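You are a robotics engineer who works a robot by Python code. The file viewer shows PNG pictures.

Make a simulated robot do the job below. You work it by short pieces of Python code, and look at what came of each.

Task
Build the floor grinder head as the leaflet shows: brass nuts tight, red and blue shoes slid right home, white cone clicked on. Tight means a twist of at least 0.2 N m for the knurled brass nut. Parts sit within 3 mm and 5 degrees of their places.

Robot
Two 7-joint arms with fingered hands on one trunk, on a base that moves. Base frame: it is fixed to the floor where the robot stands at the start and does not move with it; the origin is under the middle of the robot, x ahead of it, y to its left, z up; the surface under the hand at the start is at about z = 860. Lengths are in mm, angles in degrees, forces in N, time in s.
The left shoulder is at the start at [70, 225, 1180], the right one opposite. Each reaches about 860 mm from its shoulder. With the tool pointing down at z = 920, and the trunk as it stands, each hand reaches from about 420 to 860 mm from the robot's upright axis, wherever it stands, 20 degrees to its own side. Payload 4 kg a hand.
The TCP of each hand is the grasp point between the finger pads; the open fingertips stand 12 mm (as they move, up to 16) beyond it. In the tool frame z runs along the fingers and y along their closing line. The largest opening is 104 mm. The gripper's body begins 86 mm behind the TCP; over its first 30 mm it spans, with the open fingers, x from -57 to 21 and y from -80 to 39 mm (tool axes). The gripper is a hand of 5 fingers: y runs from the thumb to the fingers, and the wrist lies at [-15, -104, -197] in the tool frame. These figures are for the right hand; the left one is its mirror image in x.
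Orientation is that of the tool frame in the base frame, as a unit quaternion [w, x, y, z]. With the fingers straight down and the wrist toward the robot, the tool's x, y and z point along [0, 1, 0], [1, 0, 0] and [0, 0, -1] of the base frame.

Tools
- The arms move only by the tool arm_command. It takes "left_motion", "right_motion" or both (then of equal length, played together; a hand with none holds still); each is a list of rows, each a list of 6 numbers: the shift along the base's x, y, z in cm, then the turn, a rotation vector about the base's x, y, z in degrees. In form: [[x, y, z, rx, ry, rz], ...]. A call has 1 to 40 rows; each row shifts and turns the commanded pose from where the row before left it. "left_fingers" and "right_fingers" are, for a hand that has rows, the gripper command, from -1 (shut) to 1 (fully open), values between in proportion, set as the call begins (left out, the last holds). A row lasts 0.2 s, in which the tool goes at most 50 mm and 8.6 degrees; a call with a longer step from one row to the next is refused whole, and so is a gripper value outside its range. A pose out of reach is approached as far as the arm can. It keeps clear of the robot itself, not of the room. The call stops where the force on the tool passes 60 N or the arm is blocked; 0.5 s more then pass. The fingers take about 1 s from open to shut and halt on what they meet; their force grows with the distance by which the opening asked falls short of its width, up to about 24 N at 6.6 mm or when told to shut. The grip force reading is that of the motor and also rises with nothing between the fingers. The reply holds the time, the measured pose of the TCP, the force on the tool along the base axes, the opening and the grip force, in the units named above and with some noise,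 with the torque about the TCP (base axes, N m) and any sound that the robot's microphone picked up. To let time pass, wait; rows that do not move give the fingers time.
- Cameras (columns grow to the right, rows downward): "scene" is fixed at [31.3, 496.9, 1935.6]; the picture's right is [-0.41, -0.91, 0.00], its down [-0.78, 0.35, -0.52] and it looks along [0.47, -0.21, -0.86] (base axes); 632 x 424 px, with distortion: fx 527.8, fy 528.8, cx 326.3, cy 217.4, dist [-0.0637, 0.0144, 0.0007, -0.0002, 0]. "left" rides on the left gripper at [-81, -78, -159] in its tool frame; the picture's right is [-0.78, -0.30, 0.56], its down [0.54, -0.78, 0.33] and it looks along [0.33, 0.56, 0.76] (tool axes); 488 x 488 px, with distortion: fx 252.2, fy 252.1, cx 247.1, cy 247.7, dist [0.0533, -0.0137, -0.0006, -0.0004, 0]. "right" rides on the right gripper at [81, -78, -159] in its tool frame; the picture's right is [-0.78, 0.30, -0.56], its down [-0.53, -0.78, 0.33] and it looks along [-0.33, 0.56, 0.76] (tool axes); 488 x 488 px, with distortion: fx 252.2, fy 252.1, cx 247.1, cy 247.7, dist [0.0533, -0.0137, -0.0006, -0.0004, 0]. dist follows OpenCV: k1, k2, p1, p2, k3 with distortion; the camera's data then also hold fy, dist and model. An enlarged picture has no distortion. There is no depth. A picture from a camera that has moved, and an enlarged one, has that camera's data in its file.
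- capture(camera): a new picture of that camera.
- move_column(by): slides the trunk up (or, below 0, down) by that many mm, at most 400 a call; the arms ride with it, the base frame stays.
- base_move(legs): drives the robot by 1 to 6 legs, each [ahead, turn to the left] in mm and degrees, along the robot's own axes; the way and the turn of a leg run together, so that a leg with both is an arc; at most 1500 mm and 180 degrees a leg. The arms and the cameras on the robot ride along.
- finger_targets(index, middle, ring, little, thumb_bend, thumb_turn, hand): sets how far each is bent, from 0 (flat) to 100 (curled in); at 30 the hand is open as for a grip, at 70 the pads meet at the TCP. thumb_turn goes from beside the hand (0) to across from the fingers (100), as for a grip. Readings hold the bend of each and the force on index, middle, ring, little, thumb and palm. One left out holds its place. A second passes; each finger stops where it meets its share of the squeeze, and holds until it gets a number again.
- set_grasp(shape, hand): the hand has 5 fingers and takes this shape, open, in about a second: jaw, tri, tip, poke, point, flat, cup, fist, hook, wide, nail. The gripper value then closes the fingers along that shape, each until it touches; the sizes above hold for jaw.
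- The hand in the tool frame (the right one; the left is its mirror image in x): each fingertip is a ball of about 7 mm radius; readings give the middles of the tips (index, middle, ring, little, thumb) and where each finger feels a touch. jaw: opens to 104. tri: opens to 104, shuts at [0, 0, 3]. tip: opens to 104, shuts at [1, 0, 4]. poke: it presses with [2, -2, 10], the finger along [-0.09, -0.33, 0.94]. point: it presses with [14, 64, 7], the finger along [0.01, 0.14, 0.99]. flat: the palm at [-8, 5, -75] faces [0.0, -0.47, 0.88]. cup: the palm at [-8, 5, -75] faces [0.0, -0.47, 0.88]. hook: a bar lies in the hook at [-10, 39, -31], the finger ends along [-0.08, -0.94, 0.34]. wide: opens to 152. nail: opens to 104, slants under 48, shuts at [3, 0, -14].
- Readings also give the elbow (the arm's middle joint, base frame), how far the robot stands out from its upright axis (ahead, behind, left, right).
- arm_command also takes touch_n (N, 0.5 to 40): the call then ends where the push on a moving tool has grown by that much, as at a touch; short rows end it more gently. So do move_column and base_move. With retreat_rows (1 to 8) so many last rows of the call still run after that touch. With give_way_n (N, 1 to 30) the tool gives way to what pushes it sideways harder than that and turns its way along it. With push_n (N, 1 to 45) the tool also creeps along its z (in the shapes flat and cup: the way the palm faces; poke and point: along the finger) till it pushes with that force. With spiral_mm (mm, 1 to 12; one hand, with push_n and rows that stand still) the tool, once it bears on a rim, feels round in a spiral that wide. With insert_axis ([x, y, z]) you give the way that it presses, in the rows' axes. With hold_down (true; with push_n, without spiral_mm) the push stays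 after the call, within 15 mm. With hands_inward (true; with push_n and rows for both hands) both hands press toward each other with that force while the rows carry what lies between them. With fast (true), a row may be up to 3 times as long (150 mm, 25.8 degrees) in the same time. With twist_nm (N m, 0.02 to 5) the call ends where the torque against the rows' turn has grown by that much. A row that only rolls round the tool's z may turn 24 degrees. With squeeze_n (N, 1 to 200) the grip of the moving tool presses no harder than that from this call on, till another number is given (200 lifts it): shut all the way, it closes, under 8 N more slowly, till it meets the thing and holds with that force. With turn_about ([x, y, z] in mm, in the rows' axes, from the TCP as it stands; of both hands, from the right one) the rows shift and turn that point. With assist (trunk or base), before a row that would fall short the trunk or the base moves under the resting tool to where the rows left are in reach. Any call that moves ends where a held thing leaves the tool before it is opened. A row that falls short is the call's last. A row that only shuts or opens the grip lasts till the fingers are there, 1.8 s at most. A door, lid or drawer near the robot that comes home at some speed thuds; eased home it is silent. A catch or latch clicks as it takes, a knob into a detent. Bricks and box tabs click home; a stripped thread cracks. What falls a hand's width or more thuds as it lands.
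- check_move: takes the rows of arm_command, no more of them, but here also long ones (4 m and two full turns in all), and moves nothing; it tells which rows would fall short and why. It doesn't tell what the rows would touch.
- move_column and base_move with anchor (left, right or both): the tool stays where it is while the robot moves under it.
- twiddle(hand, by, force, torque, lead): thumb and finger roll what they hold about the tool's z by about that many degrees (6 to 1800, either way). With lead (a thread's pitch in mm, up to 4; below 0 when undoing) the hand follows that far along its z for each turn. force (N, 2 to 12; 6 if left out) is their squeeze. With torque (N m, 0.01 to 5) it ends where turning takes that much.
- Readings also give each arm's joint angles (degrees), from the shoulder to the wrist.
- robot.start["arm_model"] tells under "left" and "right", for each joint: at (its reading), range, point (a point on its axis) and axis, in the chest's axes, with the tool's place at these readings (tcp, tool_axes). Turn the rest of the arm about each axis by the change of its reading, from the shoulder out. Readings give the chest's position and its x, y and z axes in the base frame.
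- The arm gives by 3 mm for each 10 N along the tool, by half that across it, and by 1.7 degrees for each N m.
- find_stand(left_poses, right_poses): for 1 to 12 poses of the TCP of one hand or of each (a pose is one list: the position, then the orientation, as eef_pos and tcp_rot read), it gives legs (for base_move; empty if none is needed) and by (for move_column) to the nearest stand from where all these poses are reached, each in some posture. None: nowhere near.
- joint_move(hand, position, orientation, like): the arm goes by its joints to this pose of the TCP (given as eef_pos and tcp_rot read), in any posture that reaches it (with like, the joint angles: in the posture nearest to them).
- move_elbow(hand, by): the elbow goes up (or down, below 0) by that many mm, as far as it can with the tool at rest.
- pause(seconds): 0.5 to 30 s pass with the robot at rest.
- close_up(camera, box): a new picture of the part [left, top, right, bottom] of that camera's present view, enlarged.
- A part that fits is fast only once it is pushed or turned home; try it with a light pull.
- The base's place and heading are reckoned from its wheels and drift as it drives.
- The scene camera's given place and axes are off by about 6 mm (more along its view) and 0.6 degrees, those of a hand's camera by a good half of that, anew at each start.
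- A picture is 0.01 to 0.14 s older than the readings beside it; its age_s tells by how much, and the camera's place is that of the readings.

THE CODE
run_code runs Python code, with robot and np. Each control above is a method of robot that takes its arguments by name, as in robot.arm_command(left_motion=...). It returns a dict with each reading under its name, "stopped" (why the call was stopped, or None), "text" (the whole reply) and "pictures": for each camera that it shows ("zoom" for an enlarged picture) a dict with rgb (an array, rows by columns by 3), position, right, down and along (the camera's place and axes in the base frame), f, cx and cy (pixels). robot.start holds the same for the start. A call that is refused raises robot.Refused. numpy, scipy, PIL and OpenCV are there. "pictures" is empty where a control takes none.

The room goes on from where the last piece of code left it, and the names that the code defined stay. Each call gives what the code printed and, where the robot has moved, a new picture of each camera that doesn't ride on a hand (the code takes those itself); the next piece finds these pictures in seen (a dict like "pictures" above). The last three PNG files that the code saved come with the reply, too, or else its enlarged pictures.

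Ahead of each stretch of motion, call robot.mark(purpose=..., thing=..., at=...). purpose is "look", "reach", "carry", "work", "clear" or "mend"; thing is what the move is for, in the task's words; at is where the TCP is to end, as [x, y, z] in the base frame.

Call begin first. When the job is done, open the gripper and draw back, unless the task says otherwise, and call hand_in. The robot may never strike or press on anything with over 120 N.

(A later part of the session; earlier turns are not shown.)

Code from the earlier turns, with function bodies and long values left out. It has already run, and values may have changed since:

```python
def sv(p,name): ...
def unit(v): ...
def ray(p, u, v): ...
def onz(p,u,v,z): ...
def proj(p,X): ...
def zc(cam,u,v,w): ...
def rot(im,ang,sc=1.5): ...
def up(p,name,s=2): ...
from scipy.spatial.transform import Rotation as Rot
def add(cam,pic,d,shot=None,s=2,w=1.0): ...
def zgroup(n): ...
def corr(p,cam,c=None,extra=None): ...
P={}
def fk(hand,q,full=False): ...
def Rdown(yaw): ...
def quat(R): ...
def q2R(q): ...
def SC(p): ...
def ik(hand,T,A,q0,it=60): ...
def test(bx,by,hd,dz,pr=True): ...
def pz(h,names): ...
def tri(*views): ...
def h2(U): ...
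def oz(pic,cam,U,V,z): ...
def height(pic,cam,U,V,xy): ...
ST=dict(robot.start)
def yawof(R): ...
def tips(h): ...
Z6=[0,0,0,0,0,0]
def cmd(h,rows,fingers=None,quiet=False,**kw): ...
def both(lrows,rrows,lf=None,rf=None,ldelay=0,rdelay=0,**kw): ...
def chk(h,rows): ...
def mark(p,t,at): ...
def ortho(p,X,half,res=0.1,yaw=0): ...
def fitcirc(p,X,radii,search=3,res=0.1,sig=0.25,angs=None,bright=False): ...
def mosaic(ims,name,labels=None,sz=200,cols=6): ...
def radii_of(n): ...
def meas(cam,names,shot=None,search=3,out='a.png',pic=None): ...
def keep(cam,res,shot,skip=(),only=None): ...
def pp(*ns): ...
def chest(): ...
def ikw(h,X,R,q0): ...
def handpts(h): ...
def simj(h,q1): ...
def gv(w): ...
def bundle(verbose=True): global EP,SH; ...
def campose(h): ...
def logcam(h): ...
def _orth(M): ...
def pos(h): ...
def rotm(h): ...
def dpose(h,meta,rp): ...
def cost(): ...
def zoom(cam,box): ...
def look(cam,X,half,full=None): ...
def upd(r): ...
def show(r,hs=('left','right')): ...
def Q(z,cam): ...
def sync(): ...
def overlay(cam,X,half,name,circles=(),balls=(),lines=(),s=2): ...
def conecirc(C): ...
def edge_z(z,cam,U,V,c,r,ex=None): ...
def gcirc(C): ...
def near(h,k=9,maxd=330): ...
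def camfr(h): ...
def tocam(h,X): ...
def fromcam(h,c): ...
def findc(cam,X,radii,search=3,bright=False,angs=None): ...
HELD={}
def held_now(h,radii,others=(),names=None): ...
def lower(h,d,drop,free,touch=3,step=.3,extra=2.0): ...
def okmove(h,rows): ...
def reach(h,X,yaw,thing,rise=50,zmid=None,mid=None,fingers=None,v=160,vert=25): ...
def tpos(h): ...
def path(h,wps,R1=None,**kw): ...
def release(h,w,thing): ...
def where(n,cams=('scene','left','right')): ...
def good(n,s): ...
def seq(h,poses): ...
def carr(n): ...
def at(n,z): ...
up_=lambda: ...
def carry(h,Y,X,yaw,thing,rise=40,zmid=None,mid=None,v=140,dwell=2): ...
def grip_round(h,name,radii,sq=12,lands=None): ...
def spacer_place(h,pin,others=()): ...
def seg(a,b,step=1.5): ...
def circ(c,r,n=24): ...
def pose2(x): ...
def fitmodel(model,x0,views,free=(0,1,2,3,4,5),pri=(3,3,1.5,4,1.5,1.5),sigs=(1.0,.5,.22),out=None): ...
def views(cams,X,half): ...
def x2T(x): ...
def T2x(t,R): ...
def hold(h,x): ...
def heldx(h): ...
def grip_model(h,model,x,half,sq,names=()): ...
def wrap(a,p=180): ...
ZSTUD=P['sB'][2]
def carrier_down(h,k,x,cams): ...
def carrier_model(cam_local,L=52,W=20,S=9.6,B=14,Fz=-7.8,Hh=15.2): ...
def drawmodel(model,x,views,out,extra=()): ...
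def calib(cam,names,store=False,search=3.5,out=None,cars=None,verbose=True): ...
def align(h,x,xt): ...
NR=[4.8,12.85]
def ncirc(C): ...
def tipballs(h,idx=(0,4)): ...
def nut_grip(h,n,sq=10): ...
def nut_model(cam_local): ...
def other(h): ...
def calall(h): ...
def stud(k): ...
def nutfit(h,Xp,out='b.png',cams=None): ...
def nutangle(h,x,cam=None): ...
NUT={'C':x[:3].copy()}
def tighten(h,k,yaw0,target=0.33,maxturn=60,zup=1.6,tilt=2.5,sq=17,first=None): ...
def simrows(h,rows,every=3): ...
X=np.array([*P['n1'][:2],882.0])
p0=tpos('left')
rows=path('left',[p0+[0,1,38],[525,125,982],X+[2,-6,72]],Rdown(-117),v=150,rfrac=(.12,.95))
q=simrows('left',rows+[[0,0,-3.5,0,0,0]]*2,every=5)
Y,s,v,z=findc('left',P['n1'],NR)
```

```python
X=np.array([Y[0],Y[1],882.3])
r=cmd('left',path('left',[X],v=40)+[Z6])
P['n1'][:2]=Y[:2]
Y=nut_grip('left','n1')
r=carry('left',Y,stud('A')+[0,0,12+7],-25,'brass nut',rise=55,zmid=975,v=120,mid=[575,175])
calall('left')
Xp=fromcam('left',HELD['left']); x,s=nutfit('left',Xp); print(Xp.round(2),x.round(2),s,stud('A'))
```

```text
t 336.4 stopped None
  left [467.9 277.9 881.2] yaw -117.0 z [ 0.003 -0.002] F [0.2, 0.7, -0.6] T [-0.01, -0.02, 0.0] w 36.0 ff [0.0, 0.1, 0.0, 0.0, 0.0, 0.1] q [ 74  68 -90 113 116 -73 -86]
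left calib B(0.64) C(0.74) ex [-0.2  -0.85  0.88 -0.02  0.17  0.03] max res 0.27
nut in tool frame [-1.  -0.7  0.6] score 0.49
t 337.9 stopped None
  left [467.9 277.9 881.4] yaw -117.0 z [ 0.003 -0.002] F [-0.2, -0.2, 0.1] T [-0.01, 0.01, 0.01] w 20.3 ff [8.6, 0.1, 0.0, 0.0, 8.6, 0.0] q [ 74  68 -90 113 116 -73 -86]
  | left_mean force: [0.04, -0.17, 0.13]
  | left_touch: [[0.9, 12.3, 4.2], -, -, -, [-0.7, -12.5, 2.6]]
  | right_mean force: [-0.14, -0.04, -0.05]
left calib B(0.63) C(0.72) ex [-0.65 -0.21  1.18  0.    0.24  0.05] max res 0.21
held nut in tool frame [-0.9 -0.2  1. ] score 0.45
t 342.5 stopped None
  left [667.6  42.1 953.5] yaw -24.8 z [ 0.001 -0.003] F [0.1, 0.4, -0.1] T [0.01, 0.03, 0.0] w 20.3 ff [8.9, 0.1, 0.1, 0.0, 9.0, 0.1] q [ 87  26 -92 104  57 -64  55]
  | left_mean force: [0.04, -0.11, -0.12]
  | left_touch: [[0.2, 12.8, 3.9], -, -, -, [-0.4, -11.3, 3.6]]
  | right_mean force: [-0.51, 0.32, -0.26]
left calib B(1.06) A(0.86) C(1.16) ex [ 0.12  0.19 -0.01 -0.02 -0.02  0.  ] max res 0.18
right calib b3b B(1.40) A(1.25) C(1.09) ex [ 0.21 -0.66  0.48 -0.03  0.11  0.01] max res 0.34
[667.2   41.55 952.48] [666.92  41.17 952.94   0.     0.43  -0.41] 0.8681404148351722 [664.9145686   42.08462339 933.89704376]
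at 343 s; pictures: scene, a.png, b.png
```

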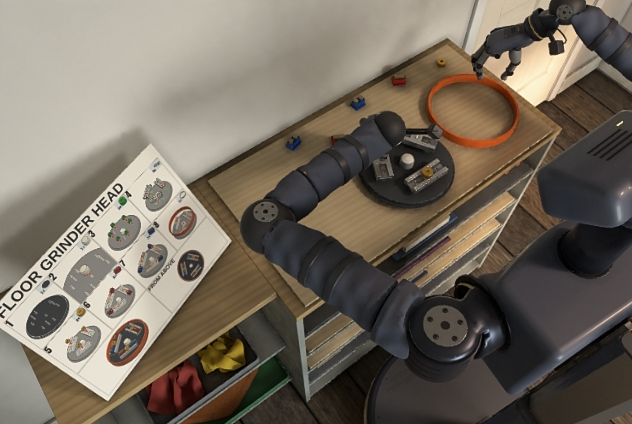

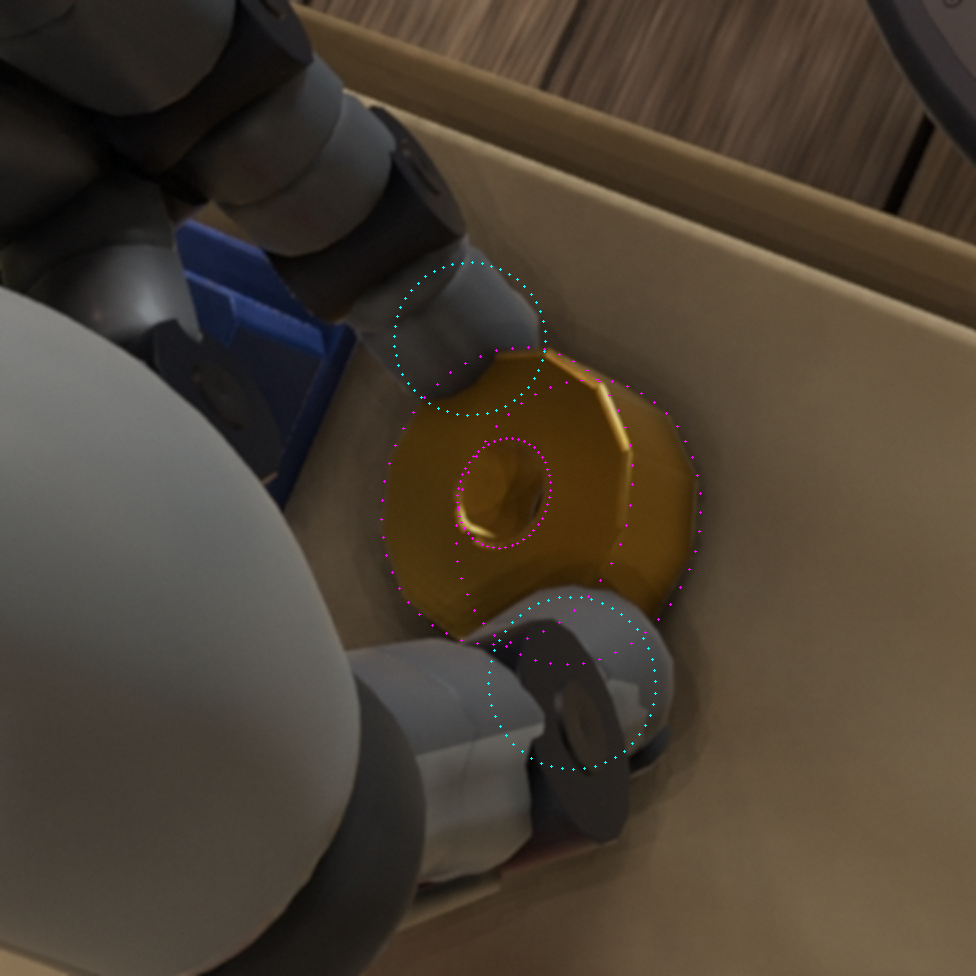

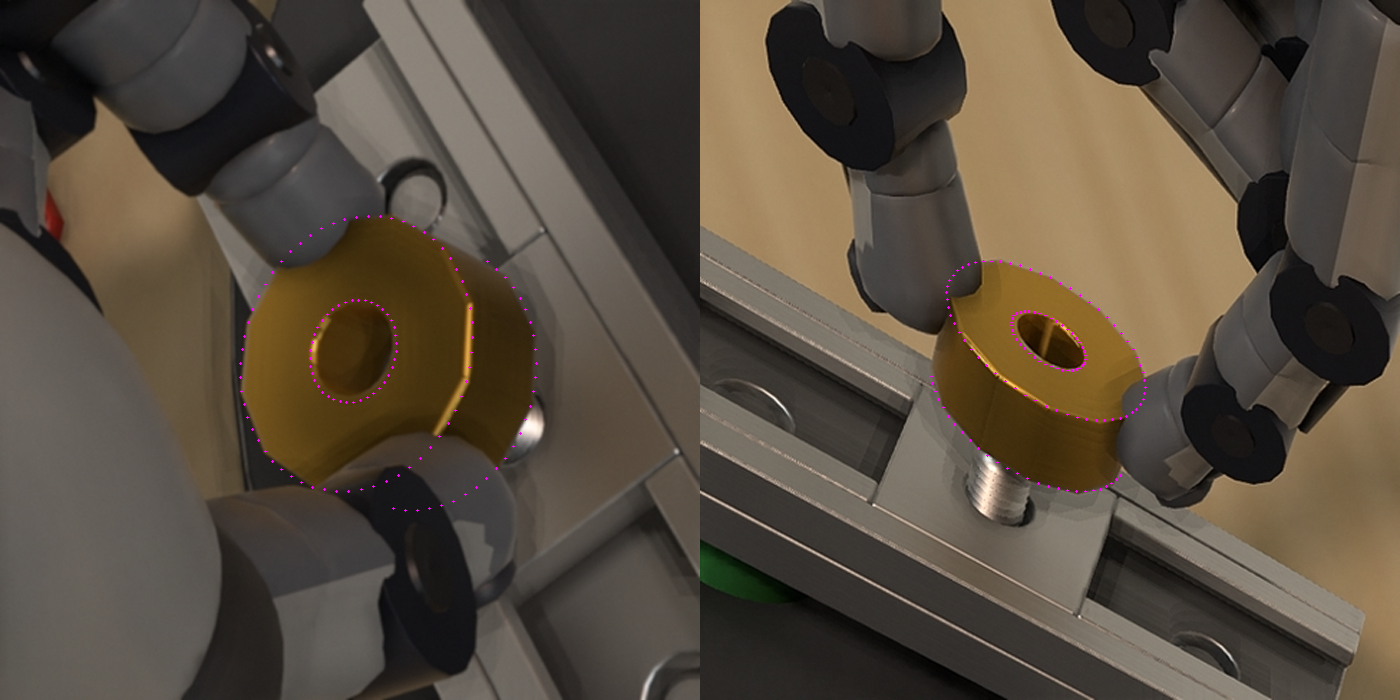

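```python
def nut_on(h,k,x):
    S=stud(k); HELD[h]=tocam(h,x[:3]); mark('carry','brass nut',pos(h)+[*(S-x[:3])[:2],943.4-x[2]])
    d=S-x[:3]
    if np.hypot(*d[:2])>1.0:
        dz=min(0,(ZSTUD+11.8+2.8)-x[2])
        cmd(h,[[d[0]/10*.55,d[1]/10*.55,dz/20,0,0,0],[d[0]/10*.35,d[1]/10*.35,dz/20,0,0,0],Z6]); calall(h)
        x,s=nutfit(h,fromcam(h,HELD[h]),out=None); d=S-x[:3]; print('now off',d.round(2))
        if np.hypot(*d[:2])>2.5: raise Exception('off')
    n=int(np.ceil((x[2]-943.4+3)/1.4))
    cmd(h,[[d[0]/10*.8,d[1]/10*.8,-.08,0,0,0]]+[[0,0,-.14,0,0,0]]*n,touch_n=3); calall(h)
    x,s=nutfit(h,fromcam(h,HELD[h])); print(x.round(2),round(s,2),'gap to carrier %.1f'%(x[2]-11.8-925.1),'tool',(rotm(h).T@(x[:3]-tpos(h))).round(1))
    return x
x=nut_on('left','A',x)
```

```text
t 343.2 stopped None
  left [666.3  43.8 949.5] yaw -24.9 z [-0.001 -0.001] F [0.8, 0.3, -0.5] T [-0.01, 0.0, 0.03] w 20.3 ff [8.9, 0.1, 0.1, 0.1, 8.9, 0.0] q [ 87  27 -92 104  56 -64  56]
  | left_touch: [[0.3, 12.4, 4.2], -, -, -, [-1.7, -12.8, 2.5]]
left calib B(1.05) A(0.87) C(1.15) ex [-0.12 -0.09  0.32 -0.09 -0.02  0.04] max res 0.22
right calib b3a b3b B(1.36) A(1.28) C(1.09) ex [ 0.13 -0.47  0.5  -0.03  0.1  -0.  ] max res 0.33
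now off [ -0.3   -0.39 -15.4 ]
t 345.2 stopped stopped in row 8 (left hand): the force on the tool changed by as much as was asked; the commanded pose now lies on the row's line, as far along as the tool got
  left [665.9  42.8 943. ] yaw -24.9 z [-0.001 -0.003] F [2.7, -0.5, 1.0] T [0.0, 0.0, 0.01] w 22.9 ff [10.3, 0.0, 0.1, 0.0, 7.8, 0.0] q [ 86  27 -93 104  55 -63  56]
  | left_touch: [[0.1, 12.5, 3.4], -, -, -, [-0.1, -12.0, 2.3]]
  | stopped in row 8 (left hand): the force on the tool changed by as much as was asked; the commanded pose now lies on the row's line, as far along as the tool got
left calib B(1.06) A(0.83) C(1.16) ex [-0.03  0.17 -0.01 -0.06 -0.03  0.02] max res 0.22
right calib b3a b3b B(1.36) A(1.17) C(1.08) ex [ 0.62 -0.36  0.51 -0.01  0.22 -0.05] max res 0.36
[664.97  42.33 943.39   0.    -0.54  -0.43] 0.85 gap to carrier 6.5 tool [-0.9 -0.7 -0.4]
at 345 s; pictures: scene, b.png
```

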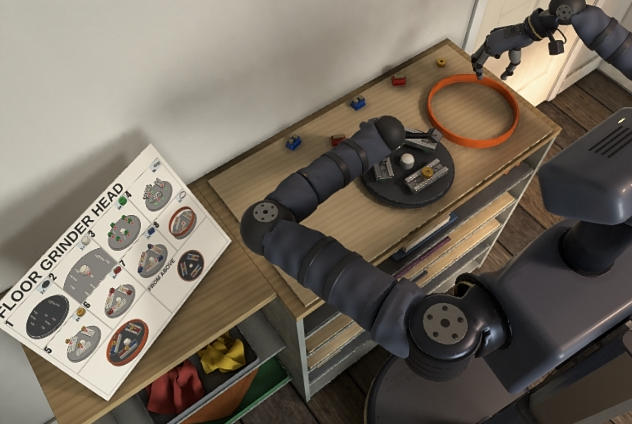

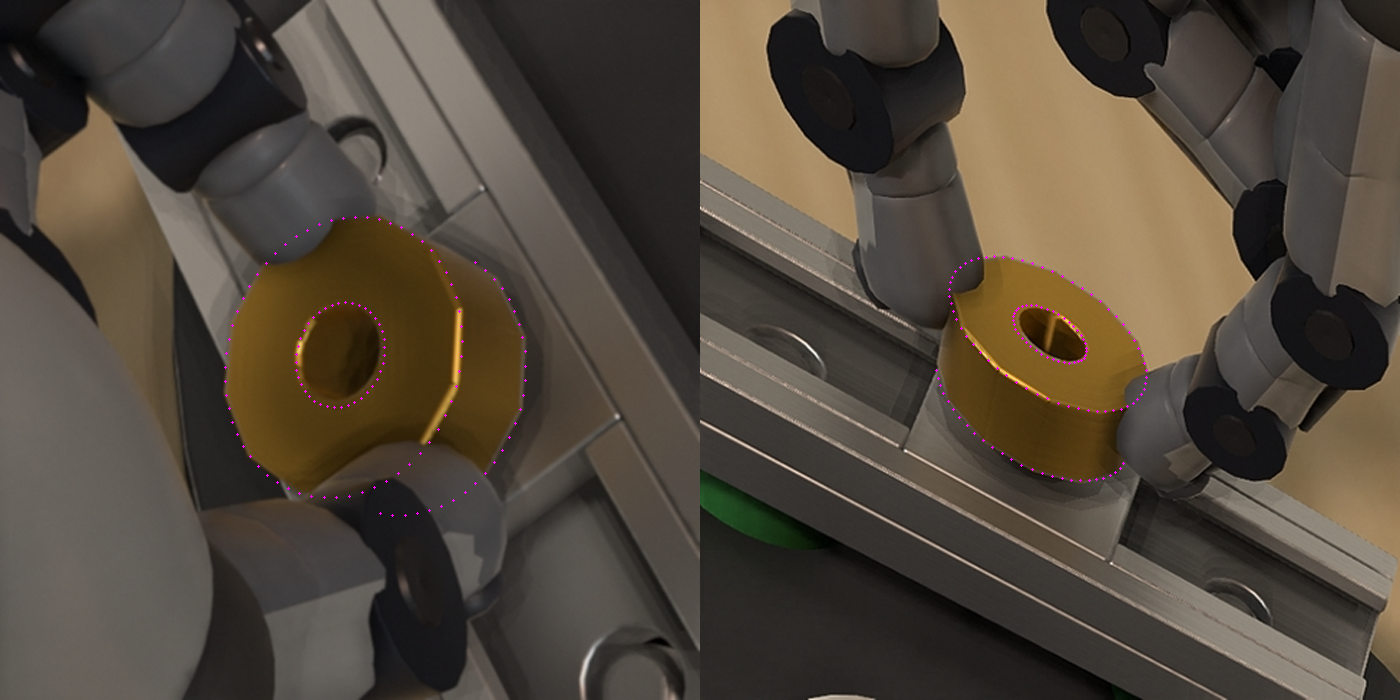

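```python
def roll(h,k,by,lead,zguess,torque=0.09,force=7):
    mark('work','brass nut',[*pos(h)[:2],938])
    r=upd(robot.twiddle(hand=h,by=by,force=force,torque=torque,lead=lead)); show(r,h)
    calall(h); best=None
    for dz in (-1.5,0,1.5):
        x,s=nutfit(h,np.array([*stud(k)[:2],zguess+dz]),out=None)
        if best is None or s>best[1]: best=(x,s)
    x,s=nutfit(h,best[0][:3]); print(x.round(2),round(s,2),'gap to carrier %.1f'%(x[2]-11.8-925.1),'tool',(rotm(h).T@(x[:3]-tpos(h))).round(1))
    return x
x=roll('left','A',1000,1.5,938.8)
```

```text
t 400.7 stopped None
  left [664.9  43.4 938.7] yaw -24.9 z [-0.001 -0.003] F [0.4, 0.7, -0.2] T [-0.01, -0.02, 0.02] w 34.1 ff [0.1, 0.0, 0.0, 0.0, 0.1, 0.1] q [ 85  27 -93 104  54 -63  57]
  | fingers rolled: 999.0
  | strokes: 28
left calib B(1.03) A(0.86) C(1.15) ex [-0.15 -0.02  0.03 -0.09 -0.02  0.06] max res 0.19
right calib b3a b3b B(1.36) A(1.08) C(1.06) ex [ 0.26 -0.47  0.59 -0.    0.2  -0.04] max res 0.35
[665.47  42.44 938.12   0.     1.23  -1.76] 0.89 gap to carrier 1.2 tool [-0.4  1.   0.6]
at 401 s; pictures: scene, b.png
```

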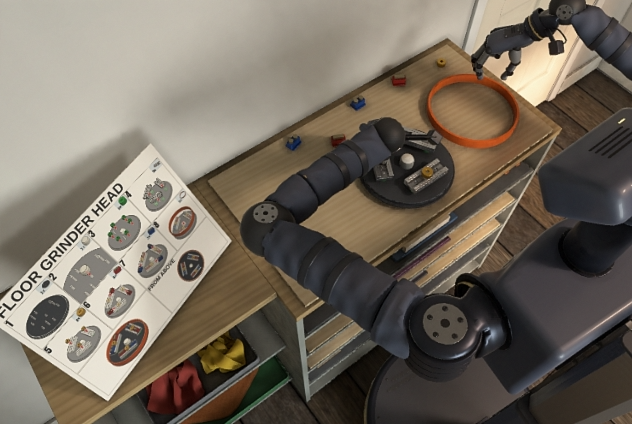

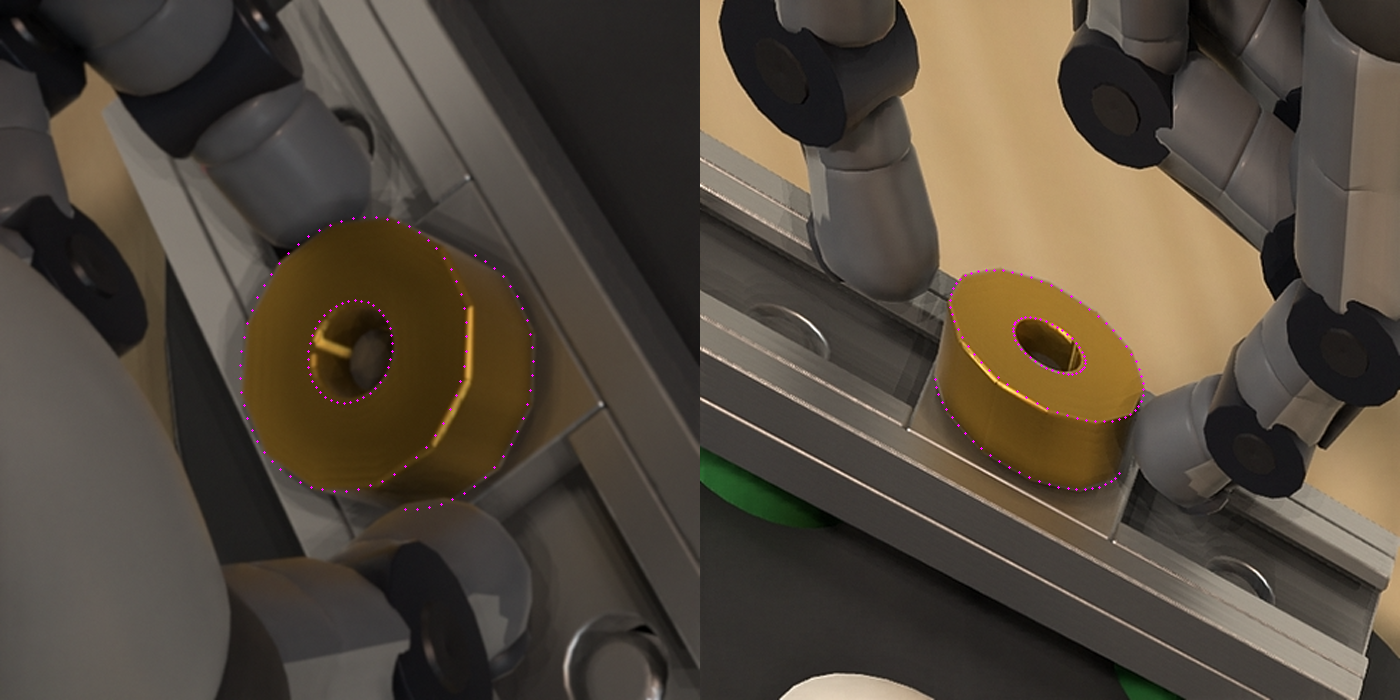

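```python
def roll(h,k,by,lead,zguess,force=7):
    mark('work','brass nut',[*pos(h)[:2],938])
    r=upd(robot.twiddle(hand=h,by=by,force=force,lead=lead)); show(r,h)
    calall(h); best=None
    for dz in (-1.5,0,1.5):
        x,s=nutfit(h,np.array([*stud(k)[:2],zguess+dz]),out=None)
        if best is None or s>best[1]: best=(x,s)
    x,s=nutfit(h,best[0][:3]); print(x.round(2),round(s,2),'gap to carrier %.1f'%(x[2]-11.8-925.1),'tool',(rotm(h).T@(x[:3]-tpos(h))).round(1))
    return x
x=roll('left','A',280,0.7,937.2,force=8)
```

```text
t 421.7 stopped it turns too hard, or the strokes slip, at about 0.17 N m
  left [665.2  42.9 938.9] yaw -24.9 z [-0.001 -0.003] F [-0.2, -0.1, 0.4] T [-0.03, 0.03, -0.03] w 29.0 ff [0.0, 0.1, 0.1, 0.1, 0.0, 0.1] q [ 85  27 -93 104  54 -63  57]
  | left_mean force: [0.46, -0.44, 0.06]
  | right_mean force: [0.23, 0.02, 0.01]
  | fingers rolled: 268.0
  | strokes: 9
  | stopped: it turns too hard, or the strokes slip, at about 0.17 N m
left calib B(1.04) A(0.86) C(1.17) ex [-0.21  0.08  0.13 -0.07 -0.02  0.06] max res 0.19
right calib b3a b3b B(1.35) A(1.05) C(1.05) ex [ 0.32 -0.47  0.75  0.    0.21 -0.03] max res 0.39
[665.28  42.55 936.75   0.    -0.91  -0.76] 0.88 gap to carrier -0.2 tool [-0.2  0.4  2.3]
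at 422 s; pictures: scene, b.png
```

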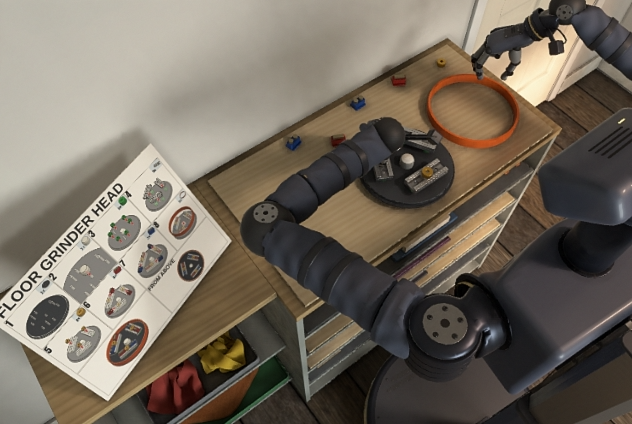

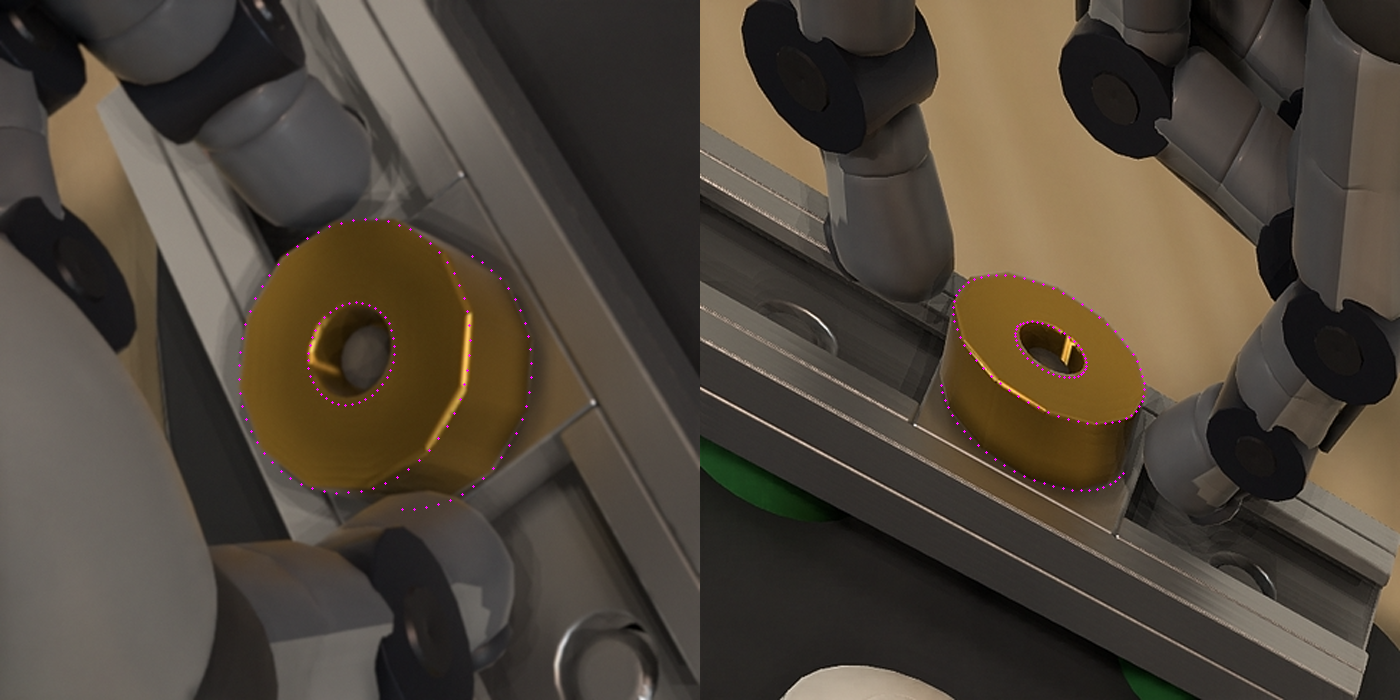

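```python
NUT['A']=np.array([x[0],x[1],936.9])
def to_tri(h,k,yaw0):
    mark('work','brass nut',NUT[k]+[0,0,1.6])
    cmd(h,path(h,[NUT[k]+[0,0,11]],Rdown(yaw0),w=40),quiet=True)
    upd(robot.set_grasp(shape='tri',hand=h)); calall(h)
def tighten(h,k,yaw0,target=0.33,maxturn=80,zup=1.6,tilt=2.5,sq=17):
    N=NUT[k]; X=N+[0,0,zup]; mark('work','brass nut',X)
    R=Rdown(yaw0); R=Rot.from_rotvec(np.cross(R[:,1],[0,0,1])*tilt,degrees=True).as_matrix()@R
    rows=path(h,[X],R,n=3)
    r=cmd(h,[Z6]*3+rows+[Z6],gv(38)); calall(h)
    e=X-tpos(h); print('off',e.round(1))
    if np.hypot(*e[:2])>2 or abs(e[2])>1.2: r=cmd(h,[[*(e/10*.7).tolist(),0,0,0],Z6]); calall(h); print('off',(X-tpos(h)).round(1))
    xx=np.array([*N,0,0,0]); a0=nutangle(h,xx,h)[0]
    r=cmd(h,[Z6]*3,-1,squeeze_n=sq)
    rows=[[0,0,0,0,0,-2.5]]*int(maxturn/2.5); okmove(h,rows)
    r=cmd(h,rows,twist_nm=target)
    calall(h); print('tool',(rotm(h).T@(N-tpos(h))).round(1),'nut angle %.0f -> %.0f'%(a0,nutangle(h,xx,h)[0]))
    overlay(h,N,30,'a.png',circles=ncirc(N)); overlay(other(h),N,30,'b.png',circles=ncirc(N))
to_tri('left','A',-10); tighten('left','A',-10)
```

```text
left calib B(1.06) A(0.89) C(1.10) ex [ 0.24  0.67 -0.19 -0.02 -0.03 -0.02] max res 0.29
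right calib b3a b3b B(1.35) A(1.17) C(1.05) ex [ 0.34 -0.56  0.63 -0.    0.21 -0.04] max res 0.40
t 429.7 stopped None
  left [664.9  43.  937.4] yaw -10.1 z [ 0.04  -0.004] F [0.4, -0.5, 0.2] T [-0.01, -0.03, 0.0] w 37.9 ff [0.1, 0.0, 0.0, 0.1, 0.1, 0.0] q [ 84  24 -93 106  46 -74  75]
left calib B(1.03) A(0.79) C(1.04) ex [ 0.15  0.27 -0.23 -0.04 -0.02  0.01] max res 0.24
right calib b3a b2a b3b B(1.36) A(1.02) C(1.05) ex [ 0.17  0.35  1.3  -0.1   0.2  -0.03] max res 0.41
off [ 0.2 -0.6  1.3]
t 430.3 stopped None
  left [665.3  43.6 938.1] yaw -10.1 z [ 0.039 -0.001] F [-0.7, -0.2, -0.5] T [-0.02, 0.02, 0.01] w 37.9 ff [0.0, 0.0, 0.0, 0.1, 0.1, 0.0] q [ 84  24 -93 106  46 -74  75]
left calib B(1.04) A(0.79) C(1.07) ex [ 0.06 -0.65  0.05 -0.12 -0.02  0.  ] max res 0.26
right calib b3a b2a b3b B(1.36) A(1.02) C(1.06) ex [ 0.34 -0.08  1.05 -0.08  0.22 -0.04] max res 0.41
off [-0.1 -0.1  0.4]
t 432.0 stopped None
  left [664.8  44.  937.7] yaw -10.1 z [ 0.04  -0.004] F [0.7, -0.2, -0.4] T [-0.01, -0.01, -0.02] w 17.9 ff [8.9, 7.7, 0.1, 0.0, 14.9, 0.0] q [ 84  24 -93 106  46 -74  75]
  | left_mean force: [0.18, -0.28, 0.18]
  | left_touch: [[-6.3, 11.5, 4.6], [5.7, 11.1, 4.3], -, -, [-0.4, -12.0, 2.2]]
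  | right_mean force: [0.13, -0.25, -0.02]
t 438.6 stopped stopped in row 16 (left hand): the torque grew by the amount asked; the commanded pose is now the measured one
  left [667.   43.6 937.5] yaw -46.5 z [ 0.035 -0.027] F [-0.6, 0.6, 0.6] T [-0.01, -0.06, 0.26] w 17.0 ff [7.9, 12.9, 0.1, 0.0, 17.9, 0.0] q [ 86  30 -95 101  68 -48  27]
  | left_touch: [[-5.8, 12.1, 4.2], [6.7, 10.7, 6.2], -, -, [0.4, -12.3, 3.1]]
  | stopped in row 16 (left hand): the torque grew by the amount asked; the commanded pose is now the measured one
left calib B(1.10) A(0.67) C(1.14) ex [-0.76  0.19  0.23 -0.06 -0.03  0.02] max res 0.29
right calib b3a b3b B(1.36) A(1.08) C(1.09) ex [ 0.44 -0.47  0.67  0.    0.22 -0.03] max res 0.43
tool [-1.5  0.1  0.9] nut angle 23 -> 30
at 439 s; pictures: scene, a.png, b.png
```

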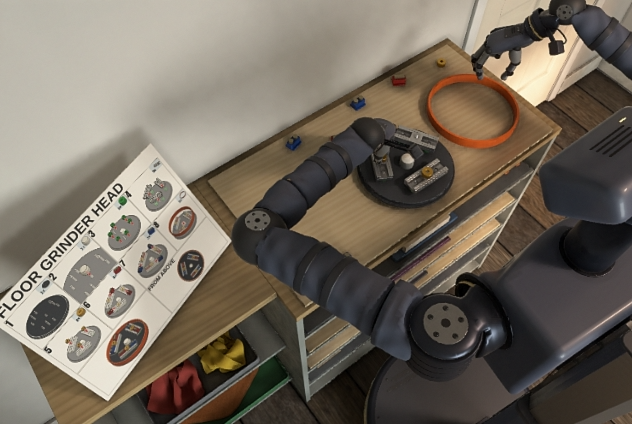

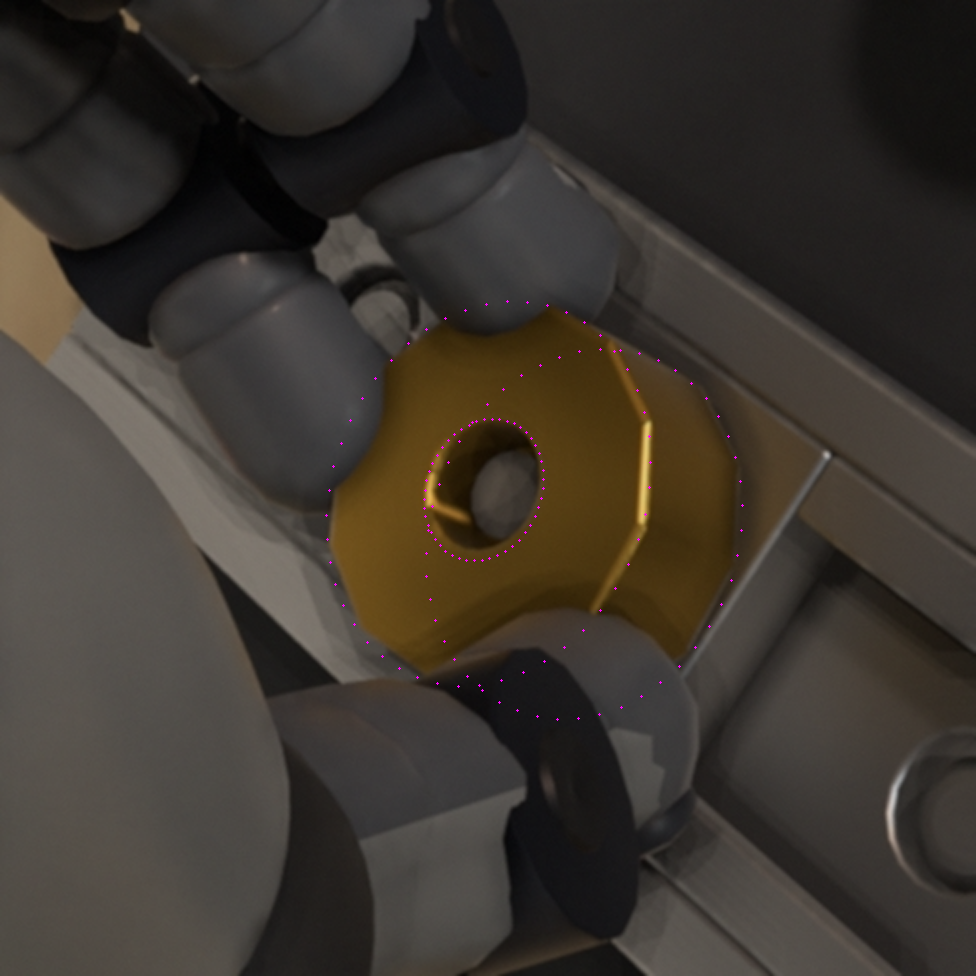

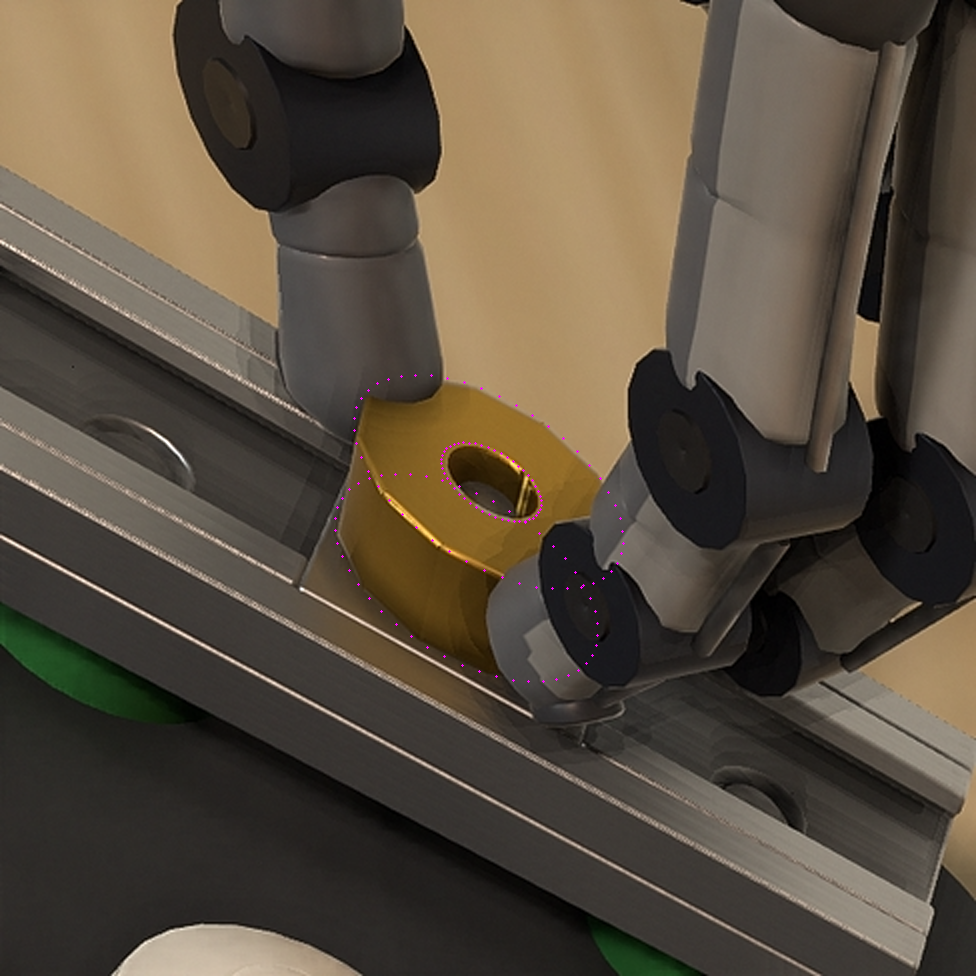

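```python
r=cmd('left',[[0,0,0,0,0,-2.5]]*7,twist_nm=0.13)
calall('left'); N=NUT['A']; print('tool',(rotm('left').T@(N-tpos('left'))).round(1),nutangle('left',np.array([*N,0,0,0]),'left'))
overlay('left',N,30,'a.png',circles=ncirc(N));
```

```text
t 440.8 stopped None
  left [671.6  42.6 941.3] yaw -64.0 z [ 0.034 -0.04 ] F [10.3, 1.9, 5.6] T [0.14, -0.11, 0.17] w 4.4 ff [9.4, 0.1, 0.0, 0.1, 18.9, 0.0] q [ 84  30 -92  94  88 -46  -6]
  | left_touch: [[-9.2, 9.6, 5.2], -, -, -, [7.1, -1.7, 5.3]]
left calib b2b b2a B(1.06) A(0.81) C(1.11) ex [ 0.44  0.61 -0.01 -0.04  0.    0.04] max res 0.32
right calib b2b b3b B(1.36) A(1.17) C(1.07) ex [ 1.14  0.55  1.12 -0.05  0.22 -0.02] max res 0.38
tool [-6.4 -2.6  4.2] (np.float64(3.0246258157361843), np.float64(0.09939819004826733))
at 441 s; pictures: scene, a.png
```

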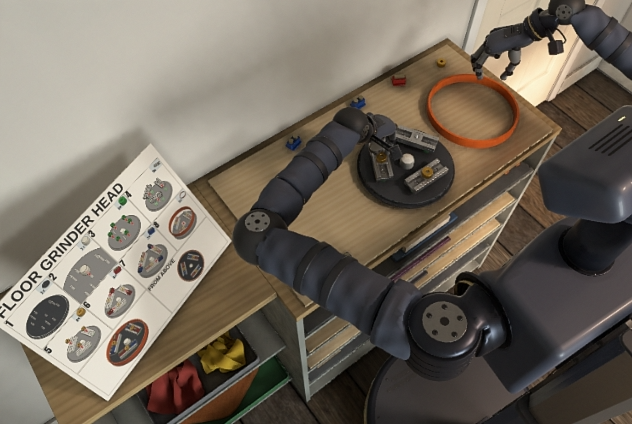

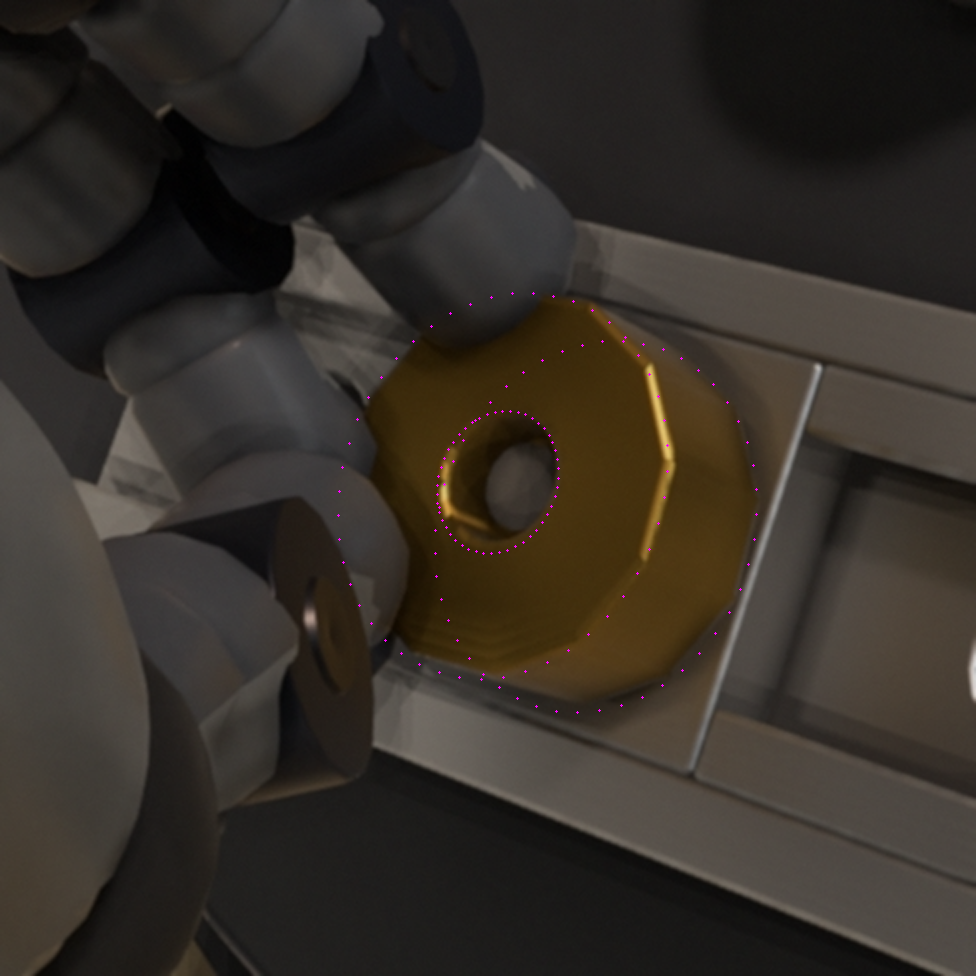

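```python
mark('mend','brass nut',NUT['A']+[0,0,1])
r=cmd('left',[Z6],gv(38)); calall('left')
def tighten(h,k,yaw0,target=0.33,maxturn=80,zup=1.2,tilt=2.5,sq=21,wait=3):
    N=NUT[k]; X=N+[0,0,zup]; mark('work','brass nut',X)
    R=Rdown(yaw0); R=Rot.from_rotvec(np.cross(R[:,1],[0,0,1])*tilt,degrees=True).as_matrix()@R
    rows=path(h,[X],R,v=20,w=35)
    r=cmd(h,[Z6]*wait+rows+[Z6],gv(38) if wait else None); calall(h)
    e=X-tpos(h); print('off',e.round(1))
    if np.hypot(*e[:2])>2 or abs(e[2])>1.4: r=cmd(h,[[*(e/10*.7).tolist(),0,0,0],Z6]); calall(h); print('off',(X-tpos(h)).round(1))
    xx=np.array([*N,0,0,0]); a0=nutangle(h,xx,h)[0]
    r=cmd(h,[Z6]*4,-1,squeeze_n=sq)
    rows=[[0,0,0,0,0,-2.5]]*int(maxturn/2.5); okmove(h,rows)
    r=cmd(h,rows,twist_nm=target)
    calall(h); print('tool',(rotm(h).T@(N-tpos(h))).round(1),'nut angle %.0f -> %.0f'%(a0,nutangle(h,xx,h)[0]))
    overlay(h,N,30,'a.png',circles=ncirc(N)); overlay(other(h),N,30,'b.png',circles=ncirc(N))
tighten('left','A',-37,target=0.34,maxturn=30,wait=0)
```

```text
t 443.3 stopped None
  left [673.7  42.7 943.4] yaw -64.1 z [ 0.04  -0.042] F [0.2, -0.6, -1.2] T [0.01, -0.03, 0.01] w 39.3 ff [0.1, 0.0, 0.0, 0.0, 0.0, 0.1] q [ 84  30 -92  94  88 -46  -6]
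  | left_mean force: [1.62, -0.49, 1.24]
  | right_mean force: [0.01, -0.04, -0.06]
left calib b2b b2a B(1.05) A(0.89) C(1.10) ex [ 0.01 -1.32 -0.25 -0.14 -0.01  0.03] max res 0.42
right calib b2b b3b B(1.37) A(1.04) C(1.10) ex [ 0.28 -0.8   0.18  0.01  0.12 -0.01] max res 0.42
t 444.8 stopped None
  left [659.9  45.2 936.7] yaw -37.0 z [ 0.023 -0.028] F [2.5, 0.6, 8.6] T [0.15, 0.16, -0.08] w 37.2 ff [0.1, 0.0, 0.0, 0.0, 8.1, 0.1] q [ 85  30 -94 105  59 -54  43]
  | left_touch: [-, -, -, -, [-0.8, -28.9, 11.7]]
left calib B(1.06) A(0.72) C(1.13) ex [-1.25  0.15  0.51 -0.06 -0.04 -0.1 ] max res 0.36
right calib b3b B(1.36) A(1.05) C(1.09) ex [ 0.18 -0.91  0.27  0.02  0.11 -0.  ] max res 0.34
off [ 6.5 -2.4  0.8]
t 445.7 stopped None
  left [662.1  44.8 936.7] yaw -37.1 z [ 0.024 -0.026] F [-0.2, 2.3, 9.8] T [0.18, 0.22, -0.07] w 40.3 ff [0.0, 0.1, 0.1, 0.0, 9.6, 0.0] q [ 85  30 -94 104  60 -53  42]
  | left_touch: [-, -, -, -, [-1.8, -32.5, 12.5]]
left calib B(1.04) A(0.76) C(1.16) ex [ 0.54 -1.26  0.33 -0.09 -0.06 -0.05] max res 0.24
right calib b3b B(1.35) A(1.03) C(1.11) ex [ 0.59 -0.37  0.59  0.05  0.12 -0.05] max res 0.32
off [ 2.5 -0.7  1. ]
t 448.1 stopped None
  left [659.7  42.6 935.1] yaw -37.2 z [ 0.02  -0.033] F [-0.9, -0.6, 3.7] T [-0.04, -0.01, -0.07] w 18.7 ff [9.0, 10.4, 0.0, 0.1, 19.0, 0.1] q [ 84  30 -94 104  59 -53  42]
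  | left_mean force: [-0.85, 0.39, 6.41]
  | left_touch: [[-5.5, 13.3, 3.4], [7.5, 15.7, 2.6], -, -, [-0.2, -7.9, 1.7]]
  | right_mean force: [0.03, 0.07, -0.02]
t 452.3 stopped None
  left [663.4  43.  935. ] yaw -67.1 z [ 0.002 -0.034] F [0.0, 0.8, 7.0] T [0.05, 0.0, 0.16] w 17.7 ff [8.7, 15.1, 0.0, 0.1, 18.6, 0.0] q [ 84  30 -92  93  92 -47 -12]
  | left_touch: [[-4.3, 12.9, 3.1], [7.1, 15.5, 2.8], -, -, [-3.0, -7.3, 1.5]]
left calib b2b ex [-0.89  1.56 -0.63  0.03  0.09  0.1 ] max res 0.03
right calib b3b ex [-0.32  0.7   0.21  0.06  0.01  0.07] max res 0.02
tool [ 1.8  3.3 -2.6] nut angle 2 -> 1
at 458 s; pictures: scene, a.png, b.png
```

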